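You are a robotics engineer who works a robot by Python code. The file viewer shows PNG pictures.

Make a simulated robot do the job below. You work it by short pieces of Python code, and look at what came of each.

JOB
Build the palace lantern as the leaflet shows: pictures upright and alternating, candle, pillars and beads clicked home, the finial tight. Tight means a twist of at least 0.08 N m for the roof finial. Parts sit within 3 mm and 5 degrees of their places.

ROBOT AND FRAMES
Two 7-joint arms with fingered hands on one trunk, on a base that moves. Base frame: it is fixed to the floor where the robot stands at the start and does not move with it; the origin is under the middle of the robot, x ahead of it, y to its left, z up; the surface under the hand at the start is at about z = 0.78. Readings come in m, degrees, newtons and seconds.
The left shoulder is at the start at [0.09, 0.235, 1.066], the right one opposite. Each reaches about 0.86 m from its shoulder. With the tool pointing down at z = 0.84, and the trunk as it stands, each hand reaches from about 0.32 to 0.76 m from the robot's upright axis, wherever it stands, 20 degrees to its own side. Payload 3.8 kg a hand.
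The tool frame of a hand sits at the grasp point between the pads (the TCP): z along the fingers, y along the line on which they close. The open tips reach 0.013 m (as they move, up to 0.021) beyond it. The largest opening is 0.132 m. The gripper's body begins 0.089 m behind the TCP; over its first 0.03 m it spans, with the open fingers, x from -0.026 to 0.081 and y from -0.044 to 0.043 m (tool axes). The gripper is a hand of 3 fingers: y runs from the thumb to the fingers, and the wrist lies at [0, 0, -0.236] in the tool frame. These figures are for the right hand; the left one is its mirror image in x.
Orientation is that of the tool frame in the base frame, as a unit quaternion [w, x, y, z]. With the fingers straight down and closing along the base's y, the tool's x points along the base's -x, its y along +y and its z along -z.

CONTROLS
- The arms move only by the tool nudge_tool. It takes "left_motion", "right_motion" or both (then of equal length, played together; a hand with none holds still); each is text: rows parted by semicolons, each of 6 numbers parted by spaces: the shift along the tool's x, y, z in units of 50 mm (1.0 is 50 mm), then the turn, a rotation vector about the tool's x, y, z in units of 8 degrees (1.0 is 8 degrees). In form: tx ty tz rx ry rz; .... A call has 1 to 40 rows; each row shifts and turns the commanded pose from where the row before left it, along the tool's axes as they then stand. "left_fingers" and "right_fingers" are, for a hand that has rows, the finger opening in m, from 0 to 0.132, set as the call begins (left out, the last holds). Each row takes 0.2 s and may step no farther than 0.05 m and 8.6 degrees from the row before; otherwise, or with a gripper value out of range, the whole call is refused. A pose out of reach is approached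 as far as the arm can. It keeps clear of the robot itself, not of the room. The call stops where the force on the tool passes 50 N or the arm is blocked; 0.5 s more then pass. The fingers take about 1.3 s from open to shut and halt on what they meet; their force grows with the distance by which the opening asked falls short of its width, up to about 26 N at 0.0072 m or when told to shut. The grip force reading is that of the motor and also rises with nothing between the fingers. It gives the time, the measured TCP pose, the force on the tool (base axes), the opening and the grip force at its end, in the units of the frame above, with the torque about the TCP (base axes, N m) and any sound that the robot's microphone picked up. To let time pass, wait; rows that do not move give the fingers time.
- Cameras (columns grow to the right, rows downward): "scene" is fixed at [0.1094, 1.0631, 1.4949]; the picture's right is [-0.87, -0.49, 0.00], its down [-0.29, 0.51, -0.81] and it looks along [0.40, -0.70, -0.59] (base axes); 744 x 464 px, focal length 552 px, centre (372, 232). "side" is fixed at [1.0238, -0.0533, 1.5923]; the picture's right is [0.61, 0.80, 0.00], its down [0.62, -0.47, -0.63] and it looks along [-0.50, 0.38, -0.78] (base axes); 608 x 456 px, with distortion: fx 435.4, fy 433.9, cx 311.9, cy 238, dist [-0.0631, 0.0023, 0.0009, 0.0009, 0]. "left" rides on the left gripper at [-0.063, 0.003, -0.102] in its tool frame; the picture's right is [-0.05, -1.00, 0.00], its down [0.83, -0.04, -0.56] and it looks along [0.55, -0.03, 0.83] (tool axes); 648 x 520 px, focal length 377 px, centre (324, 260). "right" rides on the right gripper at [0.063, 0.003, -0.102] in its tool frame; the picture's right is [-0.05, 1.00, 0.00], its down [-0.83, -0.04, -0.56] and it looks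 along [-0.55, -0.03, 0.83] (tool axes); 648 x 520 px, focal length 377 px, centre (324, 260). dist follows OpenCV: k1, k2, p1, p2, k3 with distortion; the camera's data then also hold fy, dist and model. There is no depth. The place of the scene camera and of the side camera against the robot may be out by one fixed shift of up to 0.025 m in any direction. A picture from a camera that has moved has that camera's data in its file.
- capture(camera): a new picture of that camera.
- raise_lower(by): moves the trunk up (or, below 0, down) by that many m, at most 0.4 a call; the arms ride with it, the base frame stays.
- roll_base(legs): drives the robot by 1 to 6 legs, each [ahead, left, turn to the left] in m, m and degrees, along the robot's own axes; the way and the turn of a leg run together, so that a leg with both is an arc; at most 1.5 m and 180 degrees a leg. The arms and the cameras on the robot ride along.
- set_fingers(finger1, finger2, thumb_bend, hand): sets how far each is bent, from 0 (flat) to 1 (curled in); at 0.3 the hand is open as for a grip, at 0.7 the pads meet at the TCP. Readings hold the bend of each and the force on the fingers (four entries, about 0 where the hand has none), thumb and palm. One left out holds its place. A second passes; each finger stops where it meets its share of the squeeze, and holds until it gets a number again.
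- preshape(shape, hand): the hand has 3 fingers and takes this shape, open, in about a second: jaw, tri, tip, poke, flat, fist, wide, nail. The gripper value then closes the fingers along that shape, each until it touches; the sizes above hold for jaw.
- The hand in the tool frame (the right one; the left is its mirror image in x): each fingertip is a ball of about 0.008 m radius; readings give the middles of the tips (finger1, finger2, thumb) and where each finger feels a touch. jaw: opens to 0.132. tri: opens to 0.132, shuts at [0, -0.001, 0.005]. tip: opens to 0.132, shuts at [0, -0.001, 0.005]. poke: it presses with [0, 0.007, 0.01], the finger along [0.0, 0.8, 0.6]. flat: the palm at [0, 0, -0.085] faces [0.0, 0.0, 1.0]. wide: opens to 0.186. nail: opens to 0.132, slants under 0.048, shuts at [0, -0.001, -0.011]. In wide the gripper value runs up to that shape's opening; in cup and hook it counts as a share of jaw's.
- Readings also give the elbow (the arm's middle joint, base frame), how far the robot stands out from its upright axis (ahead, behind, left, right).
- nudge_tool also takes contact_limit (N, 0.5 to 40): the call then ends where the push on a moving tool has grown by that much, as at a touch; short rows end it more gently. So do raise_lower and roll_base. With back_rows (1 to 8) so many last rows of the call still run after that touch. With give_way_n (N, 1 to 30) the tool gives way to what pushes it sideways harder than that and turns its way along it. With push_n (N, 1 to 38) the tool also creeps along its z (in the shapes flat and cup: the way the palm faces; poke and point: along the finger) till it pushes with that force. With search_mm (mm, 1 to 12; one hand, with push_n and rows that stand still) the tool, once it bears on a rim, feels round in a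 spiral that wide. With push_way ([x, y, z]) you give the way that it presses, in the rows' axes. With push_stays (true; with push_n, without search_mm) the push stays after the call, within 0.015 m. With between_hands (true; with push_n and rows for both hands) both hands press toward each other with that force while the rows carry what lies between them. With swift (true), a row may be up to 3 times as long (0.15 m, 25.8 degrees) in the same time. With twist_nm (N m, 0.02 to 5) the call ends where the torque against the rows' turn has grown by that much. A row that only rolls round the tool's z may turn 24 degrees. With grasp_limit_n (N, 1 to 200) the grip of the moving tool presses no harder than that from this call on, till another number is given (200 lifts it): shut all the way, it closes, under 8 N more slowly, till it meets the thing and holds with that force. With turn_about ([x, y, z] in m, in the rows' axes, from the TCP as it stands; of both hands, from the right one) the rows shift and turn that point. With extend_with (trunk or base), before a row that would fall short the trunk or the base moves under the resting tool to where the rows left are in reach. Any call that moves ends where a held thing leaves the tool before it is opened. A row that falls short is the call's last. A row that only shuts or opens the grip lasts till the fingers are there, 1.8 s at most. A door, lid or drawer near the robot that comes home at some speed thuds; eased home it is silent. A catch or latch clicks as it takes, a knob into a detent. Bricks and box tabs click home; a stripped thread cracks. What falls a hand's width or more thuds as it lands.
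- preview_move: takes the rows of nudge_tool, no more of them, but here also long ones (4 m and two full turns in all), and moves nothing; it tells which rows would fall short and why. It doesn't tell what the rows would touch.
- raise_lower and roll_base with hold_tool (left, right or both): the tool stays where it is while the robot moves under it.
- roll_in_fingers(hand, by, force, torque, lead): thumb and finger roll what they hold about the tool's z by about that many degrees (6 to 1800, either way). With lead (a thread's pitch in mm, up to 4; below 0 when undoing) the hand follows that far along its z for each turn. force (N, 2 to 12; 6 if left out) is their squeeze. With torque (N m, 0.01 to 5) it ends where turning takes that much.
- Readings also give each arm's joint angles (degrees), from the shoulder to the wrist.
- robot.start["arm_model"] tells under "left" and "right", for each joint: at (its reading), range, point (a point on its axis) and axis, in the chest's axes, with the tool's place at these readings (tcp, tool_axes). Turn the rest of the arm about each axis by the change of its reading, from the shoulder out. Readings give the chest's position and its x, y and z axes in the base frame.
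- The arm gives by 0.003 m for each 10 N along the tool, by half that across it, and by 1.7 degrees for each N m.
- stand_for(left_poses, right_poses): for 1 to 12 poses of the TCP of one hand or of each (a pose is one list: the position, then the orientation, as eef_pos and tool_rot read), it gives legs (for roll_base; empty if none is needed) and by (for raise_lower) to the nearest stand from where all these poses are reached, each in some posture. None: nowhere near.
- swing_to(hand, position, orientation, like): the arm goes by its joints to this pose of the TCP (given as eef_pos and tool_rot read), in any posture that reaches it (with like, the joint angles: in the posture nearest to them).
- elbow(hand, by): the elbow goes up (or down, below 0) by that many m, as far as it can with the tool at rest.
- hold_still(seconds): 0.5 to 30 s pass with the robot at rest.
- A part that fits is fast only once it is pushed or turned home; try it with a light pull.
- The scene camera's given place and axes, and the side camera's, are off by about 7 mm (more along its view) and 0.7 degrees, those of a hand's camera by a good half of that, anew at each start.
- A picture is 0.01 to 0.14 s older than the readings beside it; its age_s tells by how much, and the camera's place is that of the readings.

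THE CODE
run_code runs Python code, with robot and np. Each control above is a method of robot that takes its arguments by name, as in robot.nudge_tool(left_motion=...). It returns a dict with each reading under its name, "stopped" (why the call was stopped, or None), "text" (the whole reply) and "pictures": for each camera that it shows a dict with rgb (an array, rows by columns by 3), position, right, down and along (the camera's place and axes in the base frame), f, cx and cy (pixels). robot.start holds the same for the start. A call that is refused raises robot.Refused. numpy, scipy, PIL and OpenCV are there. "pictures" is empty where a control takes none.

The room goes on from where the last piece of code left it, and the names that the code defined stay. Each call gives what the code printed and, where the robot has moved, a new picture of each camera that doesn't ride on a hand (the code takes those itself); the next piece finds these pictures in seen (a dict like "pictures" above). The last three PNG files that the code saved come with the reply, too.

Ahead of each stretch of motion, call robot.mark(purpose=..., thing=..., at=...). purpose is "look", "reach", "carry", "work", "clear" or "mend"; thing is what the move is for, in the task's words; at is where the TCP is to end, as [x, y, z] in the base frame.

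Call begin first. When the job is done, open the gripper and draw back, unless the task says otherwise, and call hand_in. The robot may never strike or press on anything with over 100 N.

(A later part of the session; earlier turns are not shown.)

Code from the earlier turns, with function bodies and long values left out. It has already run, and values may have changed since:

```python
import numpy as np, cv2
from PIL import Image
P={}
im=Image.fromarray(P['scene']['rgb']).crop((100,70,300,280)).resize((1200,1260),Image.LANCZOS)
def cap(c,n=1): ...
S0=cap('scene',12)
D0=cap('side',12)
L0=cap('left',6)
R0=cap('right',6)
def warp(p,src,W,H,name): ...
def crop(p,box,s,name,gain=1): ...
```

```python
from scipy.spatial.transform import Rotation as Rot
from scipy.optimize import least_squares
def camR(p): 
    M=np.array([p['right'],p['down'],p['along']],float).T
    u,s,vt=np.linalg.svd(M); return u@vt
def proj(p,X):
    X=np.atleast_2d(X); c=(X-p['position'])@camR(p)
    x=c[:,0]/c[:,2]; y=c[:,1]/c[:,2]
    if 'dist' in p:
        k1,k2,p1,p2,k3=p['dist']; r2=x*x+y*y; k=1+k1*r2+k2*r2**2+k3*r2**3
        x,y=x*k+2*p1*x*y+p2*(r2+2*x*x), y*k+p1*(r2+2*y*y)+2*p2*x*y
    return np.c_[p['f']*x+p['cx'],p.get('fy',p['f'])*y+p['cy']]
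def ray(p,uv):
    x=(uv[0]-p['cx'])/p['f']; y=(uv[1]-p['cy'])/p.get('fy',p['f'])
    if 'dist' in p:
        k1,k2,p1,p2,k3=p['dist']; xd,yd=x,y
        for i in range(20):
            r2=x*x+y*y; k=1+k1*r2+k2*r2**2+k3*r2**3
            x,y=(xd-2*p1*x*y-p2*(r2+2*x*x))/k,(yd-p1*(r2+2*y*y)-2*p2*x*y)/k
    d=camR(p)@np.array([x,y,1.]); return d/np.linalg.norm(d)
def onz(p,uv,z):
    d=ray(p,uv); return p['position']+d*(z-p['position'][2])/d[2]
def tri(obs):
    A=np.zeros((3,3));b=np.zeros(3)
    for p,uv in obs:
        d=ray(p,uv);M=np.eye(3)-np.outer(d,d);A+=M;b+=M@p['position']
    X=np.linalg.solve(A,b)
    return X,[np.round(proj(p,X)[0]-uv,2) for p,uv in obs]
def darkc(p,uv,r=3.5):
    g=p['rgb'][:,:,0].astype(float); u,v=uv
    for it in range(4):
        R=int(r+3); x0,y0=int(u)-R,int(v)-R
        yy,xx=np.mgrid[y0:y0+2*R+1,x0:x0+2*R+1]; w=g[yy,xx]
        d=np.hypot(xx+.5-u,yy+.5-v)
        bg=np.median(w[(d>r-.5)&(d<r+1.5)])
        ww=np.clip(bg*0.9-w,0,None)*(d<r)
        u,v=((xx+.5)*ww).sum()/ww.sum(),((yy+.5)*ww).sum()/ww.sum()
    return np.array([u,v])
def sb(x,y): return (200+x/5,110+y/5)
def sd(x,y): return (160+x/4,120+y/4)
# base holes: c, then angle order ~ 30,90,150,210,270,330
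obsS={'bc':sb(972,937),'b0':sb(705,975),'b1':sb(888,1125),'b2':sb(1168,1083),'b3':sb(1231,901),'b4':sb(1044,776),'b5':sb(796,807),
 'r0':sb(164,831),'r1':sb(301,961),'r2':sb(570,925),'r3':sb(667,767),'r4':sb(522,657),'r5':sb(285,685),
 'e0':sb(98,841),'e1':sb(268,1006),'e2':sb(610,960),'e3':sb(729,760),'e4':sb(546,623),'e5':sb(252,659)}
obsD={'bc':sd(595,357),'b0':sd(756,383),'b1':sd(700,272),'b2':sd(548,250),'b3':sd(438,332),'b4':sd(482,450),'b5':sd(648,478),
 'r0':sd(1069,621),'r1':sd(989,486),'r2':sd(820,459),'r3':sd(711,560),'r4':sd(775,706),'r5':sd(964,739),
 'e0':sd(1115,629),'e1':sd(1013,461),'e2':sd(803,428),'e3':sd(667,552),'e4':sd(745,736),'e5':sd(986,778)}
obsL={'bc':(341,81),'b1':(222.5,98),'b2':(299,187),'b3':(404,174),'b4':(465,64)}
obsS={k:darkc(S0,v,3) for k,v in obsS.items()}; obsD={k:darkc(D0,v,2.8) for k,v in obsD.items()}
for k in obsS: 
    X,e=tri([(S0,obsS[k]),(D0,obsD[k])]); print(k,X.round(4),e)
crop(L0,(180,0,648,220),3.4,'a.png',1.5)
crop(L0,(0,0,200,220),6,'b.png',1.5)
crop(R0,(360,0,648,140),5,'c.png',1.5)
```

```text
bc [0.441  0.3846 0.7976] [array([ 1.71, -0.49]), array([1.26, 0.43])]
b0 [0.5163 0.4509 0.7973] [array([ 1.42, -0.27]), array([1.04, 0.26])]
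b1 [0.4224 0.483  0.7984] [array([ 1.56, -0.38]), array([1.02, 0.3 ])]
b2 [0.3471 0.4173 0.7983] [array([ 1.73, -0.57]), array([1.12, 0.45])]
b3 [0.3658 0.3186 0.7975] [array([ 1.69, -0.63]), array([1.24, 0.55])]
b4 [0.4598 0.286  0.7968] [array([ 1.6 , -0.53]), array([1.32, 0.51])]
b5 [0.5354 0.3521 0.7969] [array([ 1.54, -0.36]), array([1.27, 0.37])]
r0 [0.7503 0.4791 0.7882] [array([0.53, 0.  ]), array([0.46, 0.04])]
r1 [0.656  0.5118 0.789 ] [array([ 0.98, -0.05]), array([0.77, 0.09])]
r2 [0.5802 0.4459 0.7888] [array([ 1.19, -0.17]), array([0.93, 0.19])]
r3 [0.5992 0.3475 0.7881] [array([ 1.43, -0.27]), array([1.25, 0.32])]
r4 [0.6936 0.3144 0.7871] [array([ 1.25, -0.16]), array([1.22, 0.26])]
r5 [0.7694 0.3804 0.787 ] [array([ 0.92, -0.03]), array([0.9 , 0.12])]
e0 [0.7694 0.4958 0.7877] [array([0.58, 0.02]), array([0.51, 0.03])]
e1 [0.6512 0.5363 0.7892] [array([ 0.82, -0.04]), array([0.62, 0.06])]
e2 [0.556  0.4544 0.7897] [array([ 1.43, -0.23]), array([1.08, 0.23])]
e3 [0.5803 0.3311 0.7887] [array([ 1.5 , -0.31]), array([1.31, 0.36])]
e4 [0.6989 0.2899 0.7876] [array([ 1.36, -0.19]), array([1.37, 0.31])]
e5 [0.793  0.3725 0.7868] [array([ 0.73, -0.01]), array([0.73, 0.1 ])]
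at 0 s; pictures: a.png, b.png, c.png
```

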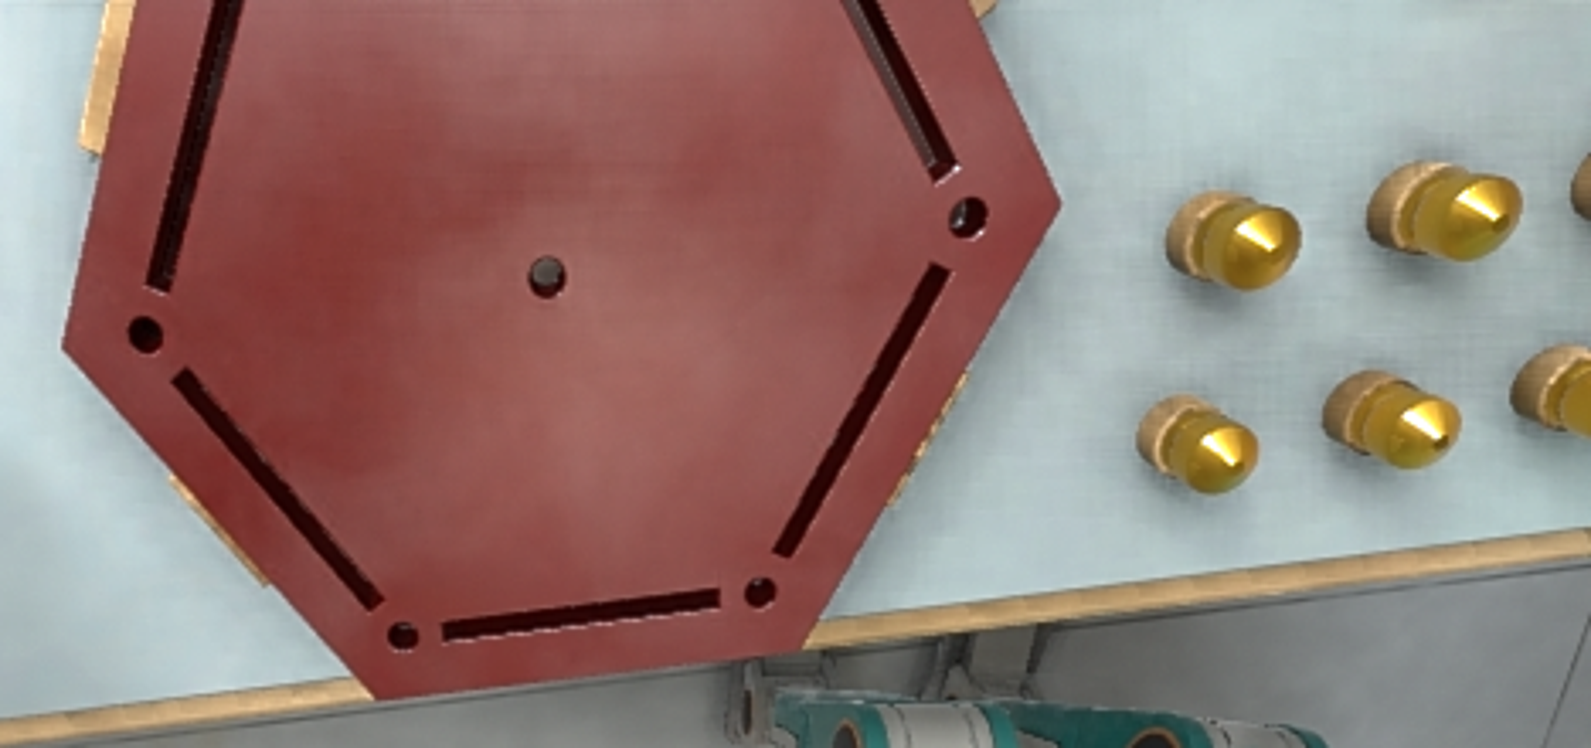

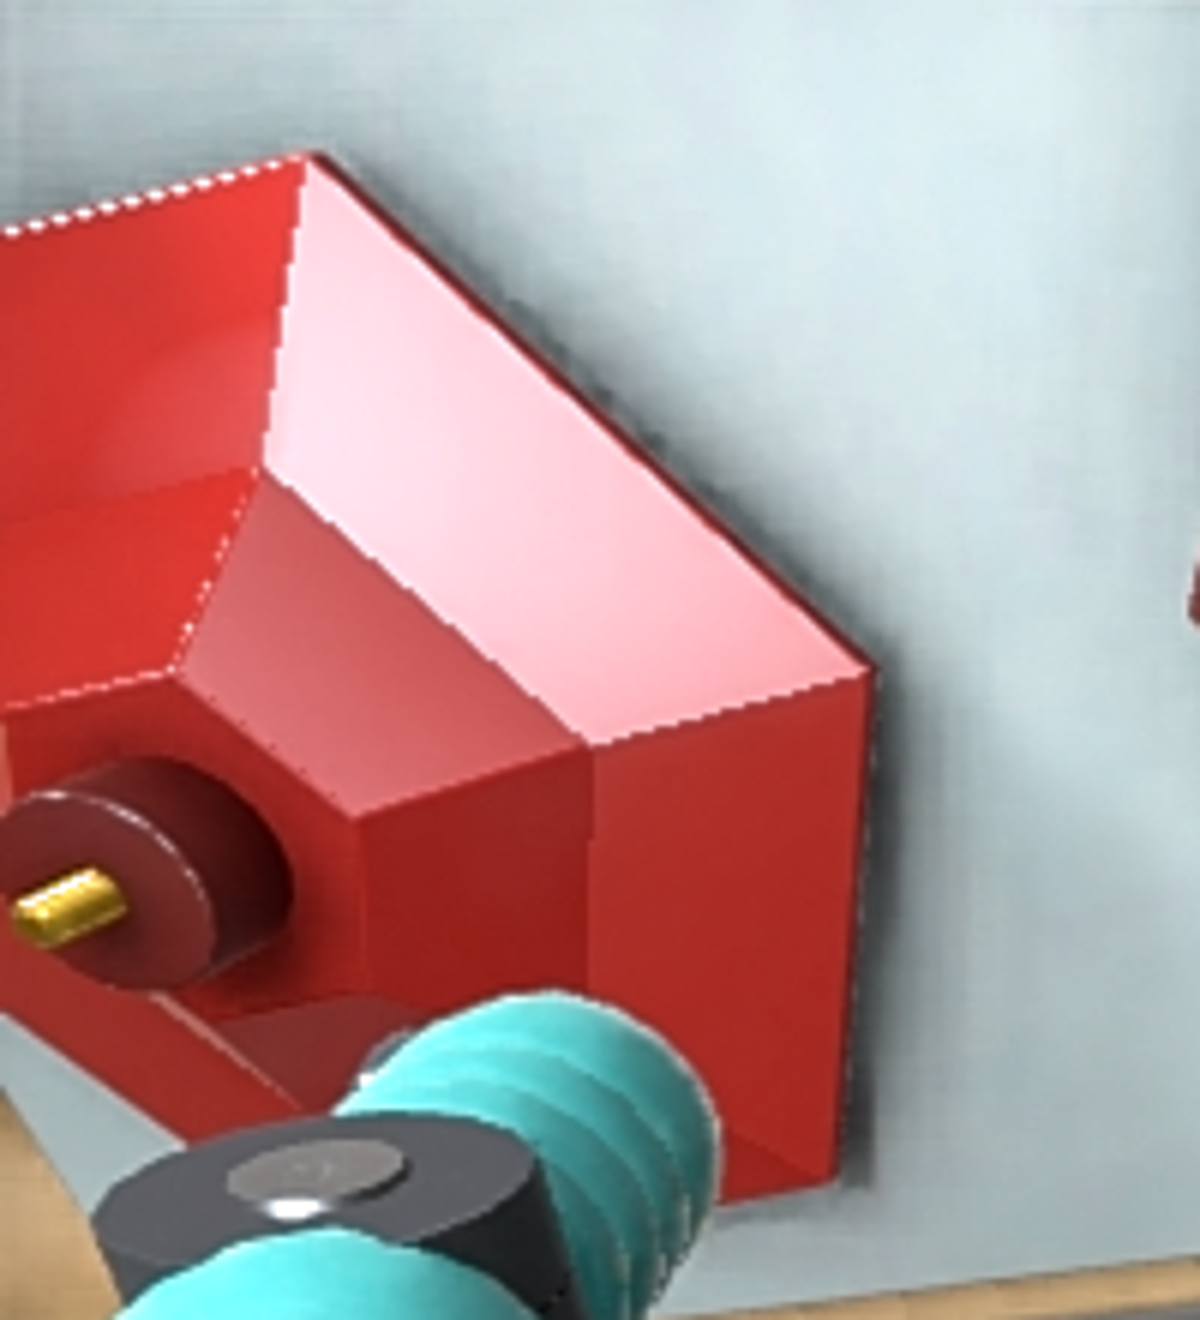

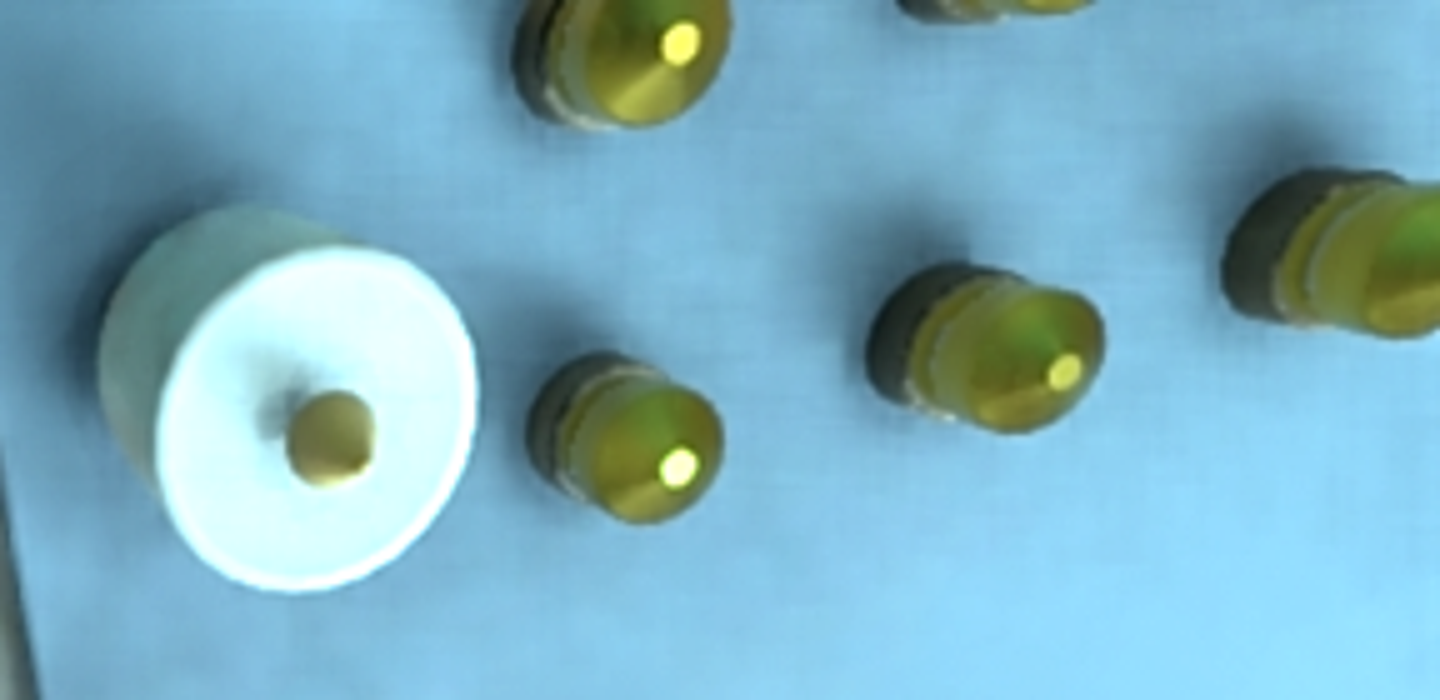

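```python
def cropg(p,box,s,name,gain=1,pts=None,step=10,gamma=1):
    from PIL import ImageDraw
    a=np.clip(255*(p['rgb'].astype(float)*gain/255)**gamma,0,255).astype(np.uint8)
    im=Image.fromarray(a).crop(box); im=im.resize((int(im.width*s),int(im.height*s)),Image.BICUBIC)
    d=ImageDraw.Draw(im)
    for x in range((box[0]//step+1)*step,box[2],step):
        d.line([((x-box[0])*s,0),((x-box[0])*s,8)],fill='yellow'); d.text(((x-box[0])*s+2,8),str(x),fill='yellow')
    for y in range((box[1]//step+1)*step,box[3],step):
        d.line([(0,(y-box[1])*s),(8,(y-box[1])*s)],fill='yellow'); d.text((10,(y-box[1])*s-5),str(y),fill='yellow')
    if pts is not None:
        for u,v in np.atleast_2d(pts):
            x,y=(u-box[0])*s,(v-box[1])*s
            d.line([(x-4,y),(x+4,y)],fill=(0,255,0)); d.line([(x,y-4),(x,y+4)],fill=(0,255,0))
    if name: im.save(name)
    return im
def qR(q): return Rot.from_quat([q[1],q[2],q[3],q[0]]).as_matrix()
def tipsW(r,h): return np.array(r[h+'_eef_pos'])+np.array(r[h+'_fingertips'])@qR(r[h+'_tool_rot']).T
st=robot.start
T=np.r_[tipsW(st,'left'),tipsW(st,'right')]
cropg(S0,(360,140,480,280),10,'a.png',1.5,proj(S0,T))
cropg(D0,(90,200,280,310),8,'b.png',1.5,proj(D0,T))
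cropg(D0,(260,90,360,160),12,'c.png',1.5,proj(D0,T))
```

```text
at 0 s; pictures: a.png, b.png, c.png
```

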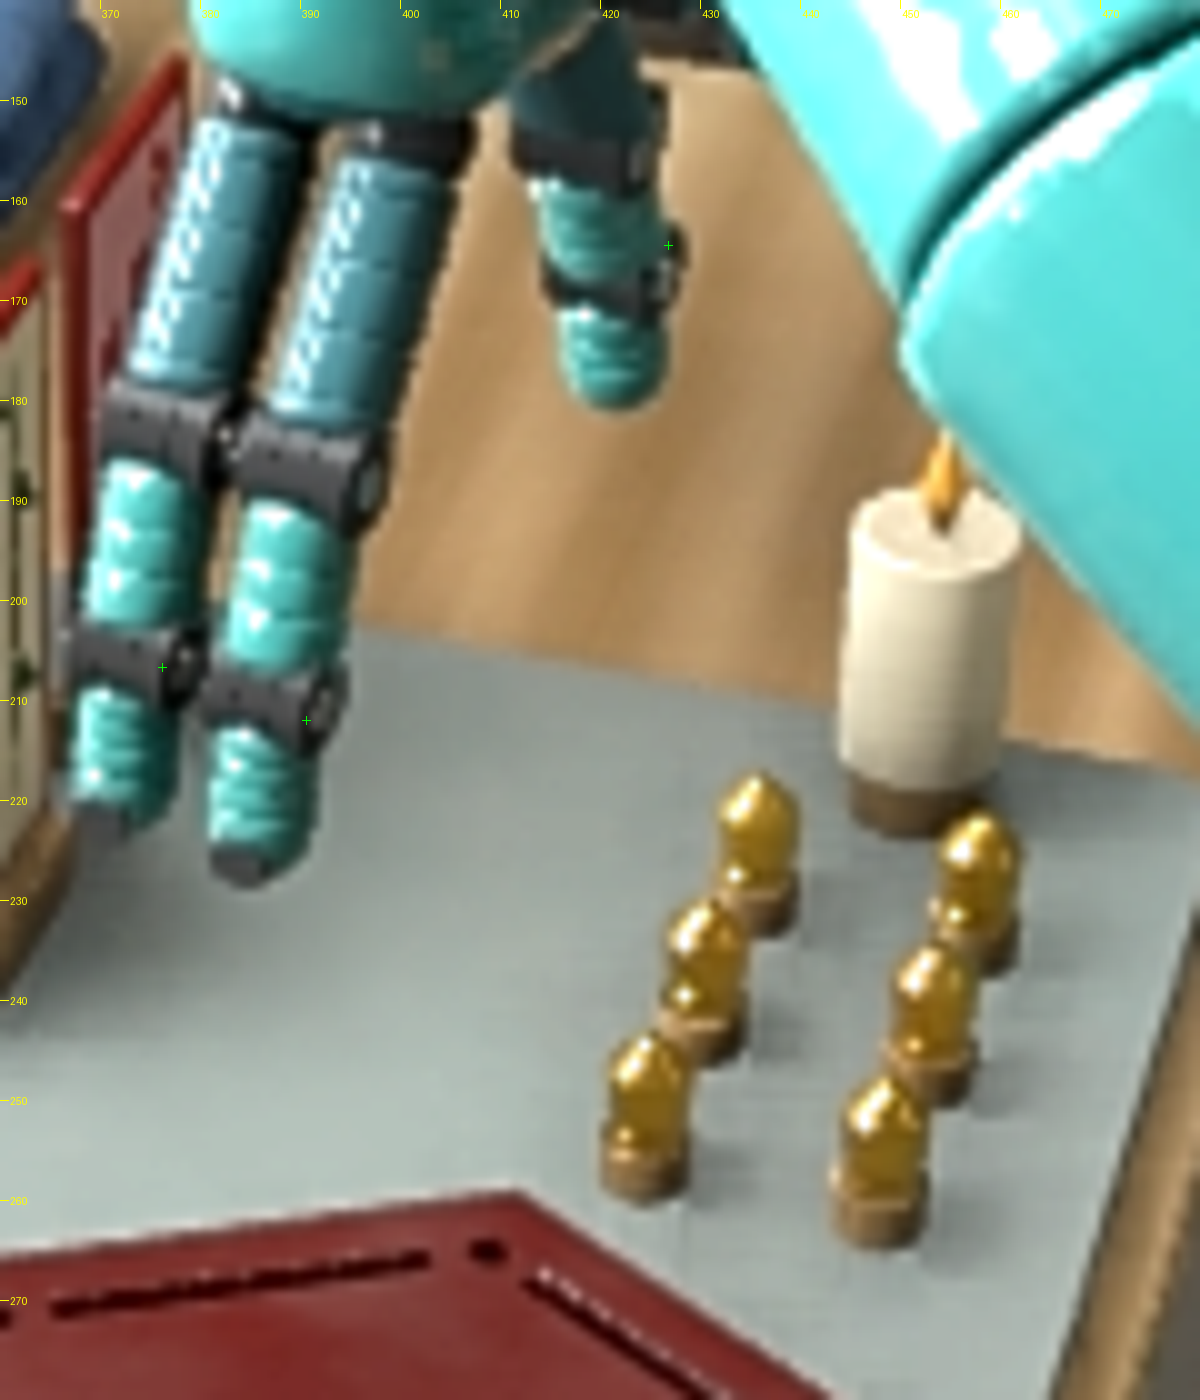

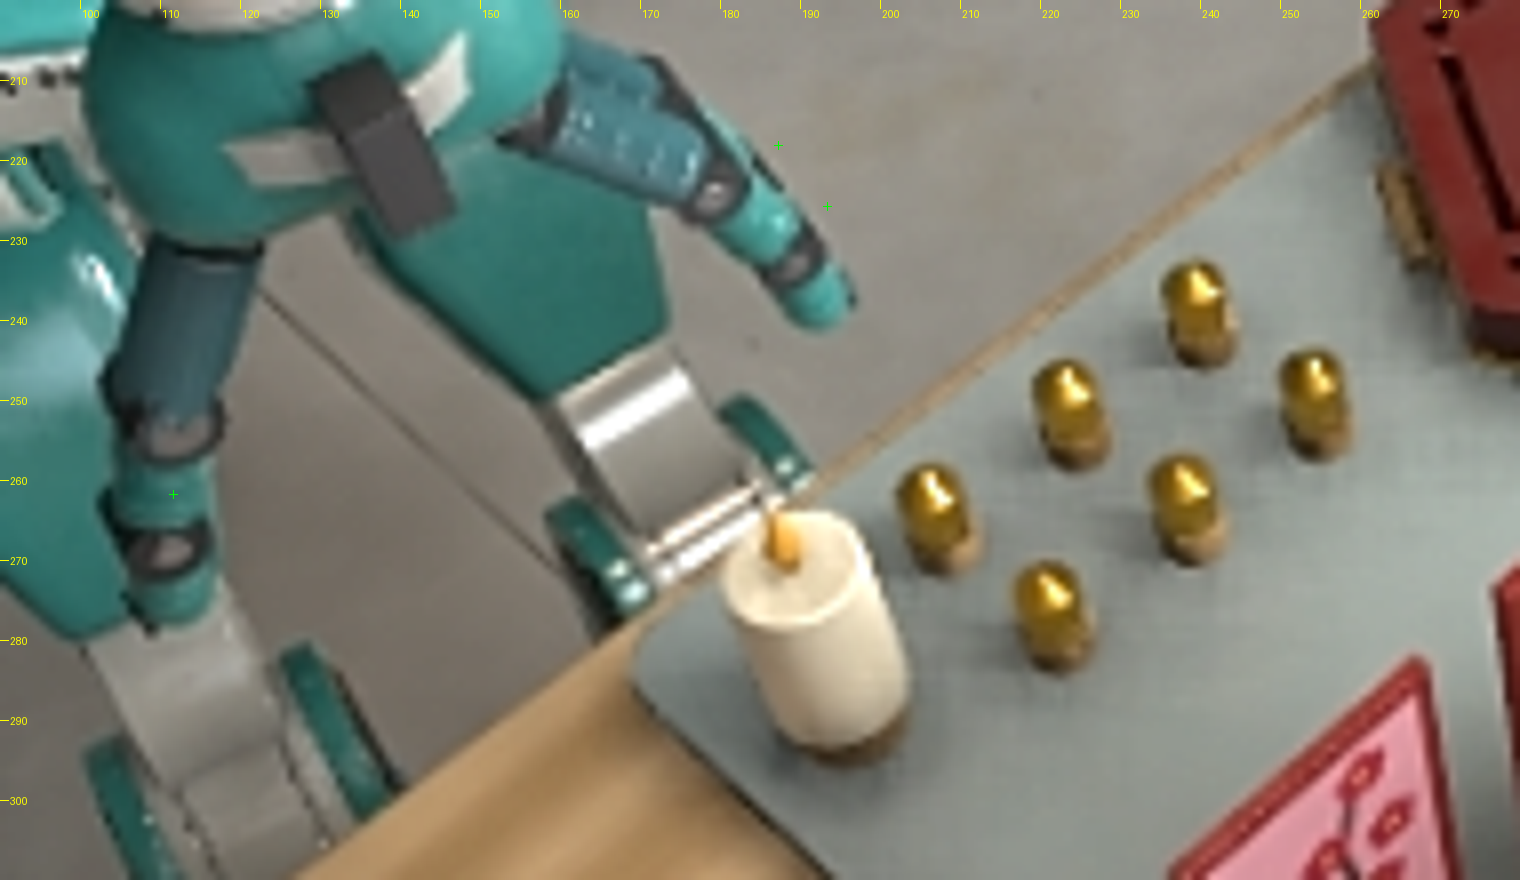

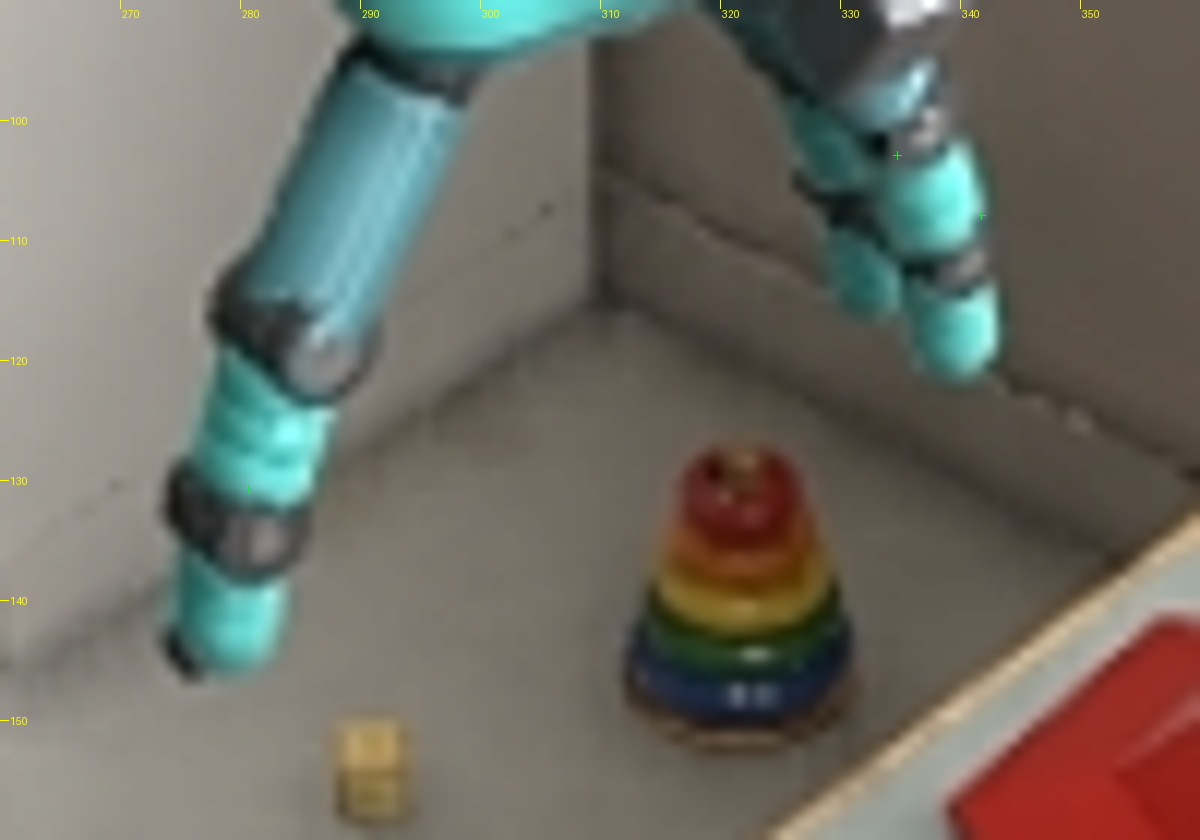

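```python
r=robot.capture(camera='left'); print(r.keys()); print(r['text'])
for k in ['left_eef_pos','left_tool_rot']: print(st[k])
for h,p in (('left',L0),('right',R0)):
    Rt=qR(st[h+'_tool_rot']); print(h,(p['position']-st[h+'_eef_pos'])@Rt,(Rt.T@camR(p)).T.round(4))
    print(proj(p,tipsW(st,h)))
cropg(L0,(0,140,648,360),2.4,'a.png',1.5,proj(L0,tipsW(st,'left')),step=20)
cropg(R0,(0,140,648,360),2.4,'b.png',2,proj(R0,tipsW(st,'right')),step=20)
```

```text
dict_keys(['stopped', 'text', 'taken', 'pictures'])
taken
[0.4218, 0.4015, 1.0567]
[0.0, 0.0, 1.0, 0.0]
left [-0.0606  0.0045 -0.1007] [[-5.300e-02 -9.986e-01  2.000e-04]
 [ 8.298e-01 -4.410e-02 -5.564e-01]
 [ 5.556e-01 -2.940e-02  8.309e-01]]
[[ 84.31293385 188.15139433]
 [104.9739673  254.16902358]
 [556.85671077 247.28814801]]
right [ 0.0635  0.0024 -0.1016] [[-5.220e-02  9.986e-01  4.000e-04]
 [-8.311e-01 -4.320e-02 -5.545e-01]
 [-5.537e-01 -2.930e-02  8.322e-01]]
[[565.30059301 195.26775177]
 [545.68811592 261.36695651]
 [100.55447925 252.75886172]]
at 0 s; pictures: a.png, b.png
```

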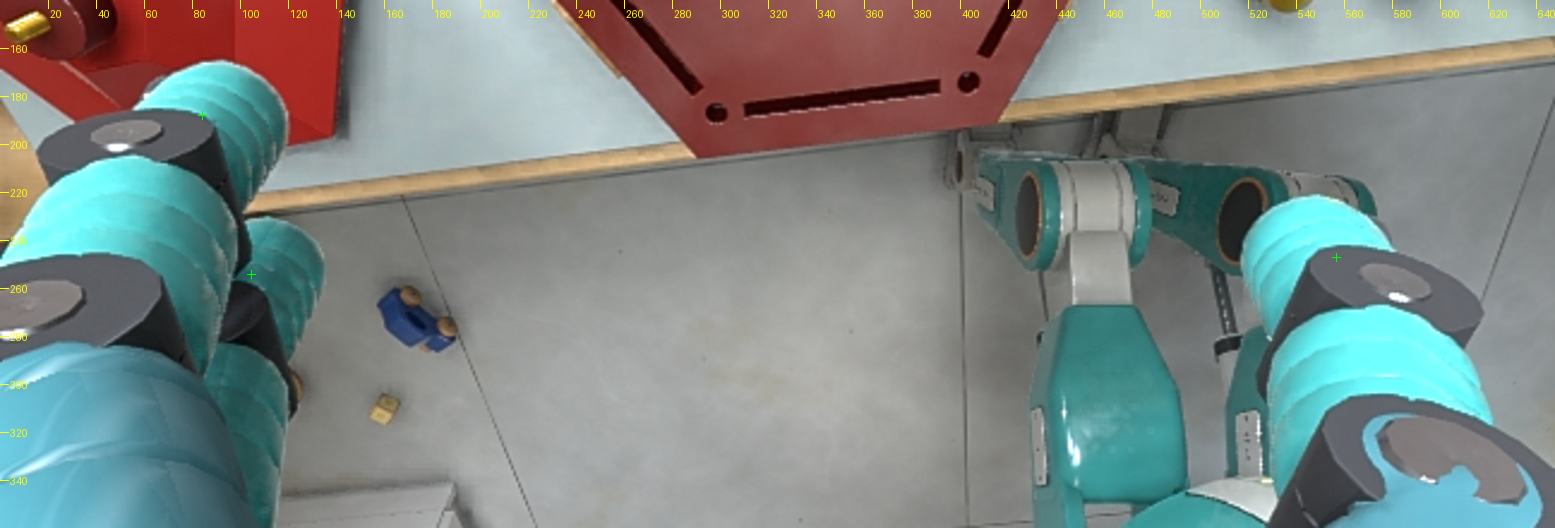

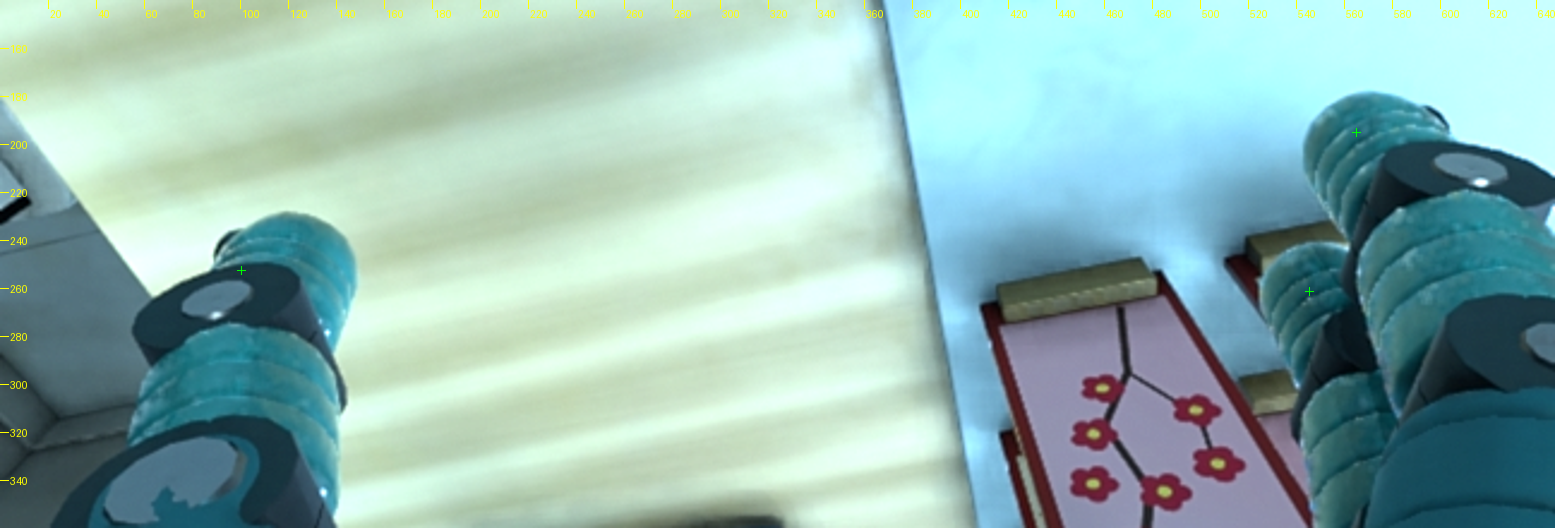

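```python
def la(x,y): return np.array((180+x/3.4,y/3.4))
def lb(x,y): return np.array((x/6,y/6))
def rc(x,y): return np.array((360+x/5,y/5))
def sa(x,y): return np.array((110+x/5,290+y/5))
def dc(x,y): return np.array((330+x/9,130+y/9))
VIEWS=[]  # (cam, pic, {name:(u,v,sig)})
oS={k:(*v,0.25) for k,v in obsS.items()}; oD={k:(*v,0.25) for k,v in obsD.items()}
oS.update({'B1':(424.8,243.3,.5),'B2':(430.9,230.0,.5),'B3':(436,217.4,.5),'A1':(448.6,247.8,.5),'A2':(453.5,234.4,.5),'A3':(458.2,221.4,.5),'cand':(453.6,193.2,.5),
  'stud':(*sa(1192,510),.5),'fin':(*sa(762,571),.5)})
oD.update({'A1':(239.3,234.0,.8),'A2':(223.1,246.5,.8),'A3':(206.2,259.5,.8),'B1':(254.2,245,.8),'B2':(237.8,258.5,.8),'B3':(221,272,.8),'cand':(189,271,.5),
  'stud':(*dc(383,95),.5),'fin':(*dc(787,306),.5)})
oL={'bc':(*la(547,277),.4),'b1':(*la(145,334),.4),'b2':(*la(402,635),.4),'b3':(*la(760,592),.4),'b4':(*la(968,217),.4),
  'B1':(*la(1270,243),.6),'B2':(*la(1498,214),.6),'A1':(*la(1224,457),.6),'A2':(*la(1440,429),.6),'stud':(*lb(28,920),.7)}
oR={'A3':(*rc(680,43),.4),'B3':(*rc(678,467),.4),'B2':(*rc(1064,372),.4),'cand':(*rc(318,420),1.)}
# roof corners
for k,s_,d_,l_ in [('k0',(1276,433),(200,422),(872,667)),('k1',(1008,492),(495,447),(315,152)),('k2',(908,731),(648,295),None),('k5',(1479,596),(78,250),(835,1178))]:
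    oS[k]=(*sa(*s_),.5); oD[k]=(*dc(*d_),.5)
    if l_: oL[k]=(*lb(*l_),.6)
# fingertips
Tn=['Lf1','Lf2','Lt','Rf1','Rf2','Rt']; FIX=dict(zip(Tn,T))
oS.update({'Lf1':(372.2,218.3,.8),'Lf2':(386,223.3,.8),'Lt':(421.3,175.8,.8)})
oD.update({'Rt':(111,273.5,.8),'Rf2':(192.2,236.5,.8),'Lt':(278.8,142,.8),'Lf1':(339.5,117.8,.8),'Lf2':(332,112.8,.8)})
VIEWS=[('scene',S0,oS),('side',D0,oD),('left',L0,oL),('right',R0,oR)]
def corr(p,c):
    q=dict(p); R=camR(p); q['position']=np.array(p['position'])+R@c[:3]; R2=R@Rot.from_rotvec(c[3:]).as_matrix()
    q['right'],q['down'],q['along']=R2.T; return q
CAMS=['scene','side','left','right']
def BA(VIEWS,verbose=True):
    names=sorted({k for _,_,o in VIEWS for k in o if k not in FIX and not (k[0] in 'bre' and len(k)==2)})
    def pts(x):
        P=dict(FIX)
        bx,by,bz,ba,R,rx,ry,rz,ra,Re=x[27:37]
        P['bc']=np.array([bx,by,bz])
        for i in range(6):
            a=ba+i*np.pi/3; P[f'b{i}']=np.array([bx+R*np.cos(a),by+R*np.sin(a),bz])
            a=ra+i*np.pi/3; P[f'r{i}']=np.array([rx+R*np.cos(a),ry+R*np.sin(a),rz]); P[f'e{i}']=np.array([rx+Re*np.cos(a),ry+Re*np.sin(a),rz])
        for i,n in enumerate(names): P[n]=x[37+3*i:40+3*i]
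        return P
    def cam(x,c,p):
        i=CAMS.index(c); q=corr(p,x[6*i:6*i+6])
        if i<2: q['position']=q['position']+x[24:27]
        return q
    def res(x,det=False):
        P=pts(x); out=[]
        for c,p,o in VIEWS:
            q=cam(x,c,p); ks=list(o); O=np.array([o[k] for k in ks])
            e=proj(q,np.array([P[k] for k in ks]))-O[:,:2]
            if det: print(c,{k:tuple(np.round(v,1).tolist()) for k,v in zip(ks,e) if np.abs(v).max()>0.6},'rms',np.sqrt((e**2).mean()).round(2))
            out.append((e/O[:,2:]).ravel())
        for i in range(4):
            s=1 if i<2 else .55
            out.append(x[6*i:6*i+3]/(s*np.array([.004,.004,.007]))); out.append(x[6*i+3:6*i+6]/(s*np.radians(.5)))
        out.append(x[24:27]/.015)
        bz=[P[k][2] for k in ['A1','A2','A3','B1','B2','B3']]; out.append((np.array(bz)-np.mean(bz))/.0001)
        bz=[P[k][2] for k in ['k0','k1','k2','k5']]; out.append((np.array(bz)-np.mean(bz))/.0001)
        return np.concatenate(out)
    x0=np.r_[np.zeros(27),.441,.385,.8,np.radians(41),.1,.675,.413,.79,np.radians(41),.125,np.concatenate([tri([(p,o[n][:2]) for c,p,o in VIEWS if n in o])[0] for n in names])]
    s=least_squares(res,x0,loss='soft_l1',f_scale=2,x_scale=.001); x=s.x
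    if verbose:
        res(x,True)
        for i,c in enumerate(CAMS): print(c,(x[6*i:6*i+3]*1e3).round(1),np.degrees(x[6*i+3:6*i+6]).round(2))
        print('shift',x[24:27].round(4),'base',x[27:30].round(4),np.degrees(x[30]).round(2),x[31].round(4),'ring',x[32:35].round(4),np.degrees(x[35]).round(2),x[36].round(4))
        for n in names: print(n,pts(x)[n].round(4))
    return x,pts(x),(lambda c,p,x=x: cam(x,c,p))
X,PT,CAL=BA(VIEWS)
```

```text
scene {'A1': (-0.7, 0.9)} rms 0.23
side {'A1': (0.8, -0.6), 'fin': (-0.6, -0.1), 'k1': (-0.1, 0.7), 'Rf2': (-0.1, 0.7), 'Lt': (-0.1, -0.7)} rms 0.26
left {} rms 0.24
right {} rms 0.17
scene [ 3.1 -2.8 -3.2] [0.21 0.05 0.35]
side [3.3 0.9 4.4] [ 0.12 -0.1   0.22]
left [-0.4  0.5 -4.5] [ 0.17  0.14 -0.01]
right [-2.9 -1.3 -0.1] [ 0.05 -0.18 -0.03]
shift [-0.0059  0.0068  0.0189] base [0.4358 0.3894 0.8217] 40.57 0.0999 ring [0.6696 0.4161 0.8138] 40.64 0.1247
A1 [0.4039 0.2131 0.8289]
A2 [0.4138 0.1617 0.8289]
A3 [0.4223 0.1126 0.8289]
B1 [0.453  0.2211 0.8289]
B2 [0.4618 0.1708 0.8289]
B3 [0.471  0.1219 0.8289]
cand [0.4562 0.0636 0.8661]
fin [0.4919 0.7047 0.8396]
k0 [0.3993 0.5624 0.8041]
k1 [0.4618 0.6235 0.8041]
k2 [0.4395 0.7092 0.8041]
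k5 [0.3148 0.5859 0.8041]
stud [0.3783 0.6469 0.8733]
at 0 s; pictures: none, as the robot has not moved
```

```python
Sc=CAL('scene',S0); Dc=CAL('side',D0); Lc=CAL('left',L0); Rc=CAL('right',R0)
np.set_printoptions(precision=4,suppress=True,linewidth=160)
pa=[((893,263),(563,693)),((847,338),(635,626)),((795,419),(707,558)),((743,504),(777,493)),((689,598),(842,430)),((628,695),(910,369))]
pb=[((468,157),(1088,1003)),((412,227),(1157,921)),((350,301),(1222,847)),((289,380),(1290,775)),((220,463),(1353,705)),((148,552),(1412,634))]
PIL_=[]
for a,b in zip(pa,pb):
    A,e1=tri([(Sc,sa(*a[0])),(Dc,dc(*a[1]))]); B,e2=tri([(Sc,sa(*b[0])),(Dc,dc(*b[1]))]); PIL_.append((A,B))
    print(A,B,np.linalg.norm(A-B).round(4),np.degrees(np.arctan2(*(B-A)[[1,0]])).round(1),e1,e2)
# panel top corners (left end = +y, right end)
pp={'P1L':((757,362),(584,522)),'P1R':((820,277),(468,612)),'P2L':((584,328),(702,607)),'P2R':((652,256),(590,706)),'P3L':((419,301),(829,699)),'P3R':((493,230),(720,806)),
    'P4L':((833,250),(430,650)),'P4R':((890,179),(306,752)),'P5L':((675,221),(554,747)),'P5R':((735,155),(428,853)),'P6L':((519,201),(686,852)),'P6R':((585,133),(559,971))}
PAN={}
for k,(a,b) in pp.items():
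    PAN[k],e=tri([(Sc,sb(*a)),(Dc,sd(*b))]); print(k,PAN[k],e)
print('panel bottom',tri([(Sc,sb(766,667)),(Dc,sd(588,690))]))
print('leaflet TL',tri([(Sc,(106.2,151)),(Dc,(340+1425/6,270+52/6))]))
print('leaflet BL',tri([(Sc,(201,276)),(Dc,(340+685/6,270+218/6))]))
print('mat corner',tri([(Sc,sa(12,605)),(Dc,sd(1371,367))]))
print('mat corner',tri([(Sc,sb(1405,548)),(Dc,sd(40,657))]))
cropg(S0,(270,125,390,255),10,'a.png',1.6)
cropg(D0,(225,240,380,405),8,'b.png',1.4)
cropg(R0,(390,220,600,520),4,'c.png',2)
```

```text
[0.5482 0.5667 0.8103] [0.7119 0.5988 0.8101] 0.1668 11.1 [array([ 0.02, -0.  ]), array([0.01, 0.  ])] [array([0.12, 0.  ]), array([0.09, 0.  ])]
[0.5418 0.6012 0.8102] [0.7046 0.6343 0.8107] 0.1661 11.5 [array([ 0.05, -0.01]), array([0.03, 0.  ])] [array([0.07, 0.  ]), array([0.05, 0.  ])]
[0.5354 0.6368 0.8105] [0.6984 0.6694 0.8104] 0.1661 11.3 [array([ 0.24, -0.02]), array([0.15, 0.01])] [array([0.4 , 0.01]), array([ 0.28, -0.01])]
[0.5289 0.6719 0.8109] [0.6919 0.7045 0.81  ] 0.1662 11.3 [array([ 0.08, -0.01]), array([0.05, 0.  ])] [array([-0.16, -0.01]), array([-0.11,  0.  ])]
[0.5216 0.7072 0.8104] [0.6858 0.7398 0.81  ] 0.1674 11.2 [array([ 0.04, -0.  ]), array([0.02, 0.  ])] [array([-0.09, -0.  ]), array([-0.06,  0.  ])]
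[0.5155 0.7427 0.8108] [0.6786 0.7751 0.8105] 0.1663 11.2 [array([-0.19,  0.01]), array([-0.1, -0. ])] [array([-0.01, -0.  ]), array([-0.01,  0.  ])]
P1L [0.609  0.2512 0.9467] [array([-0.67,  0.18]), array([-0.69, -0.22])]
P1R [0.62   0.1782 0.9477] [array([-0.01,  0.  ]), array([-0.01, -0.  ])]
P2L [0.6831 0.264  0.9487] [array([-0.27,  0.05]), array([-0.3 , -0.08])]
P2R [0.6938 0.1934 0.946 ] [array([ 0.37, -0.08]), array([0.45, 0.13])]
P3L [0.7558 0.2777 0.9485] [array([ 0.08, -0.01]), array([0.09, 0.02])]
P3R [0.767  0.2074 0.9463] [array([ 0.5 , -0.07]), array([0.63, 0.15])]
P4L [0.627  0.1533 0.9472] [array([ 0.31, -0.1 ]), array([0.36, 0.13])]
P4R [0.638  0.0815 0.9466] [array([ 0.38, -0.15]), array([0.5 , 0.19])]
P5L [0.7006 0.1669 0.9484] [array([-0.36,  0.09]), array([-0.45, -0.14])]
P5R [0.7106 0.0966 0.9477] [array([ 0.38, -0.11]), array([0.52, 0.17])]
P6L [0.7736 0.1813 0.9467] [array([-0.33,  0.05]), array([-0.43, -0.11])]
P6R [0.7847 0.1093 0.9467] [array([ 0.33, -0.07]), array([0.47, 0.13])]
panel bottom (array([0.6083, 0.2519, 0.7934]), [array([-0.5 ,  0.12]), array([-0.49, -0.15])])
leaflet TL (array([0.9757, 0.5119, 1.0454]), [array([-0.27, -0.1 ]), array([-0.33,  0.05])])
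leaflet BL (array([0.8285, 0.4871, 0.7854]), [array([0.46, 0.02]), array([0.43, 0.02])])
mat corner (array([0.7195, 0.8   , 0.7867]), [array([0.07, 0.  ]), array([ 0.04, -0.  ])])
mat corner (array([0.3993, 0.022 , 0.7863]), [array([-0.66,  0.34]), array([-0.69, -0.34])])
at 0 s; pictures: a.png, b.png, c.png
```

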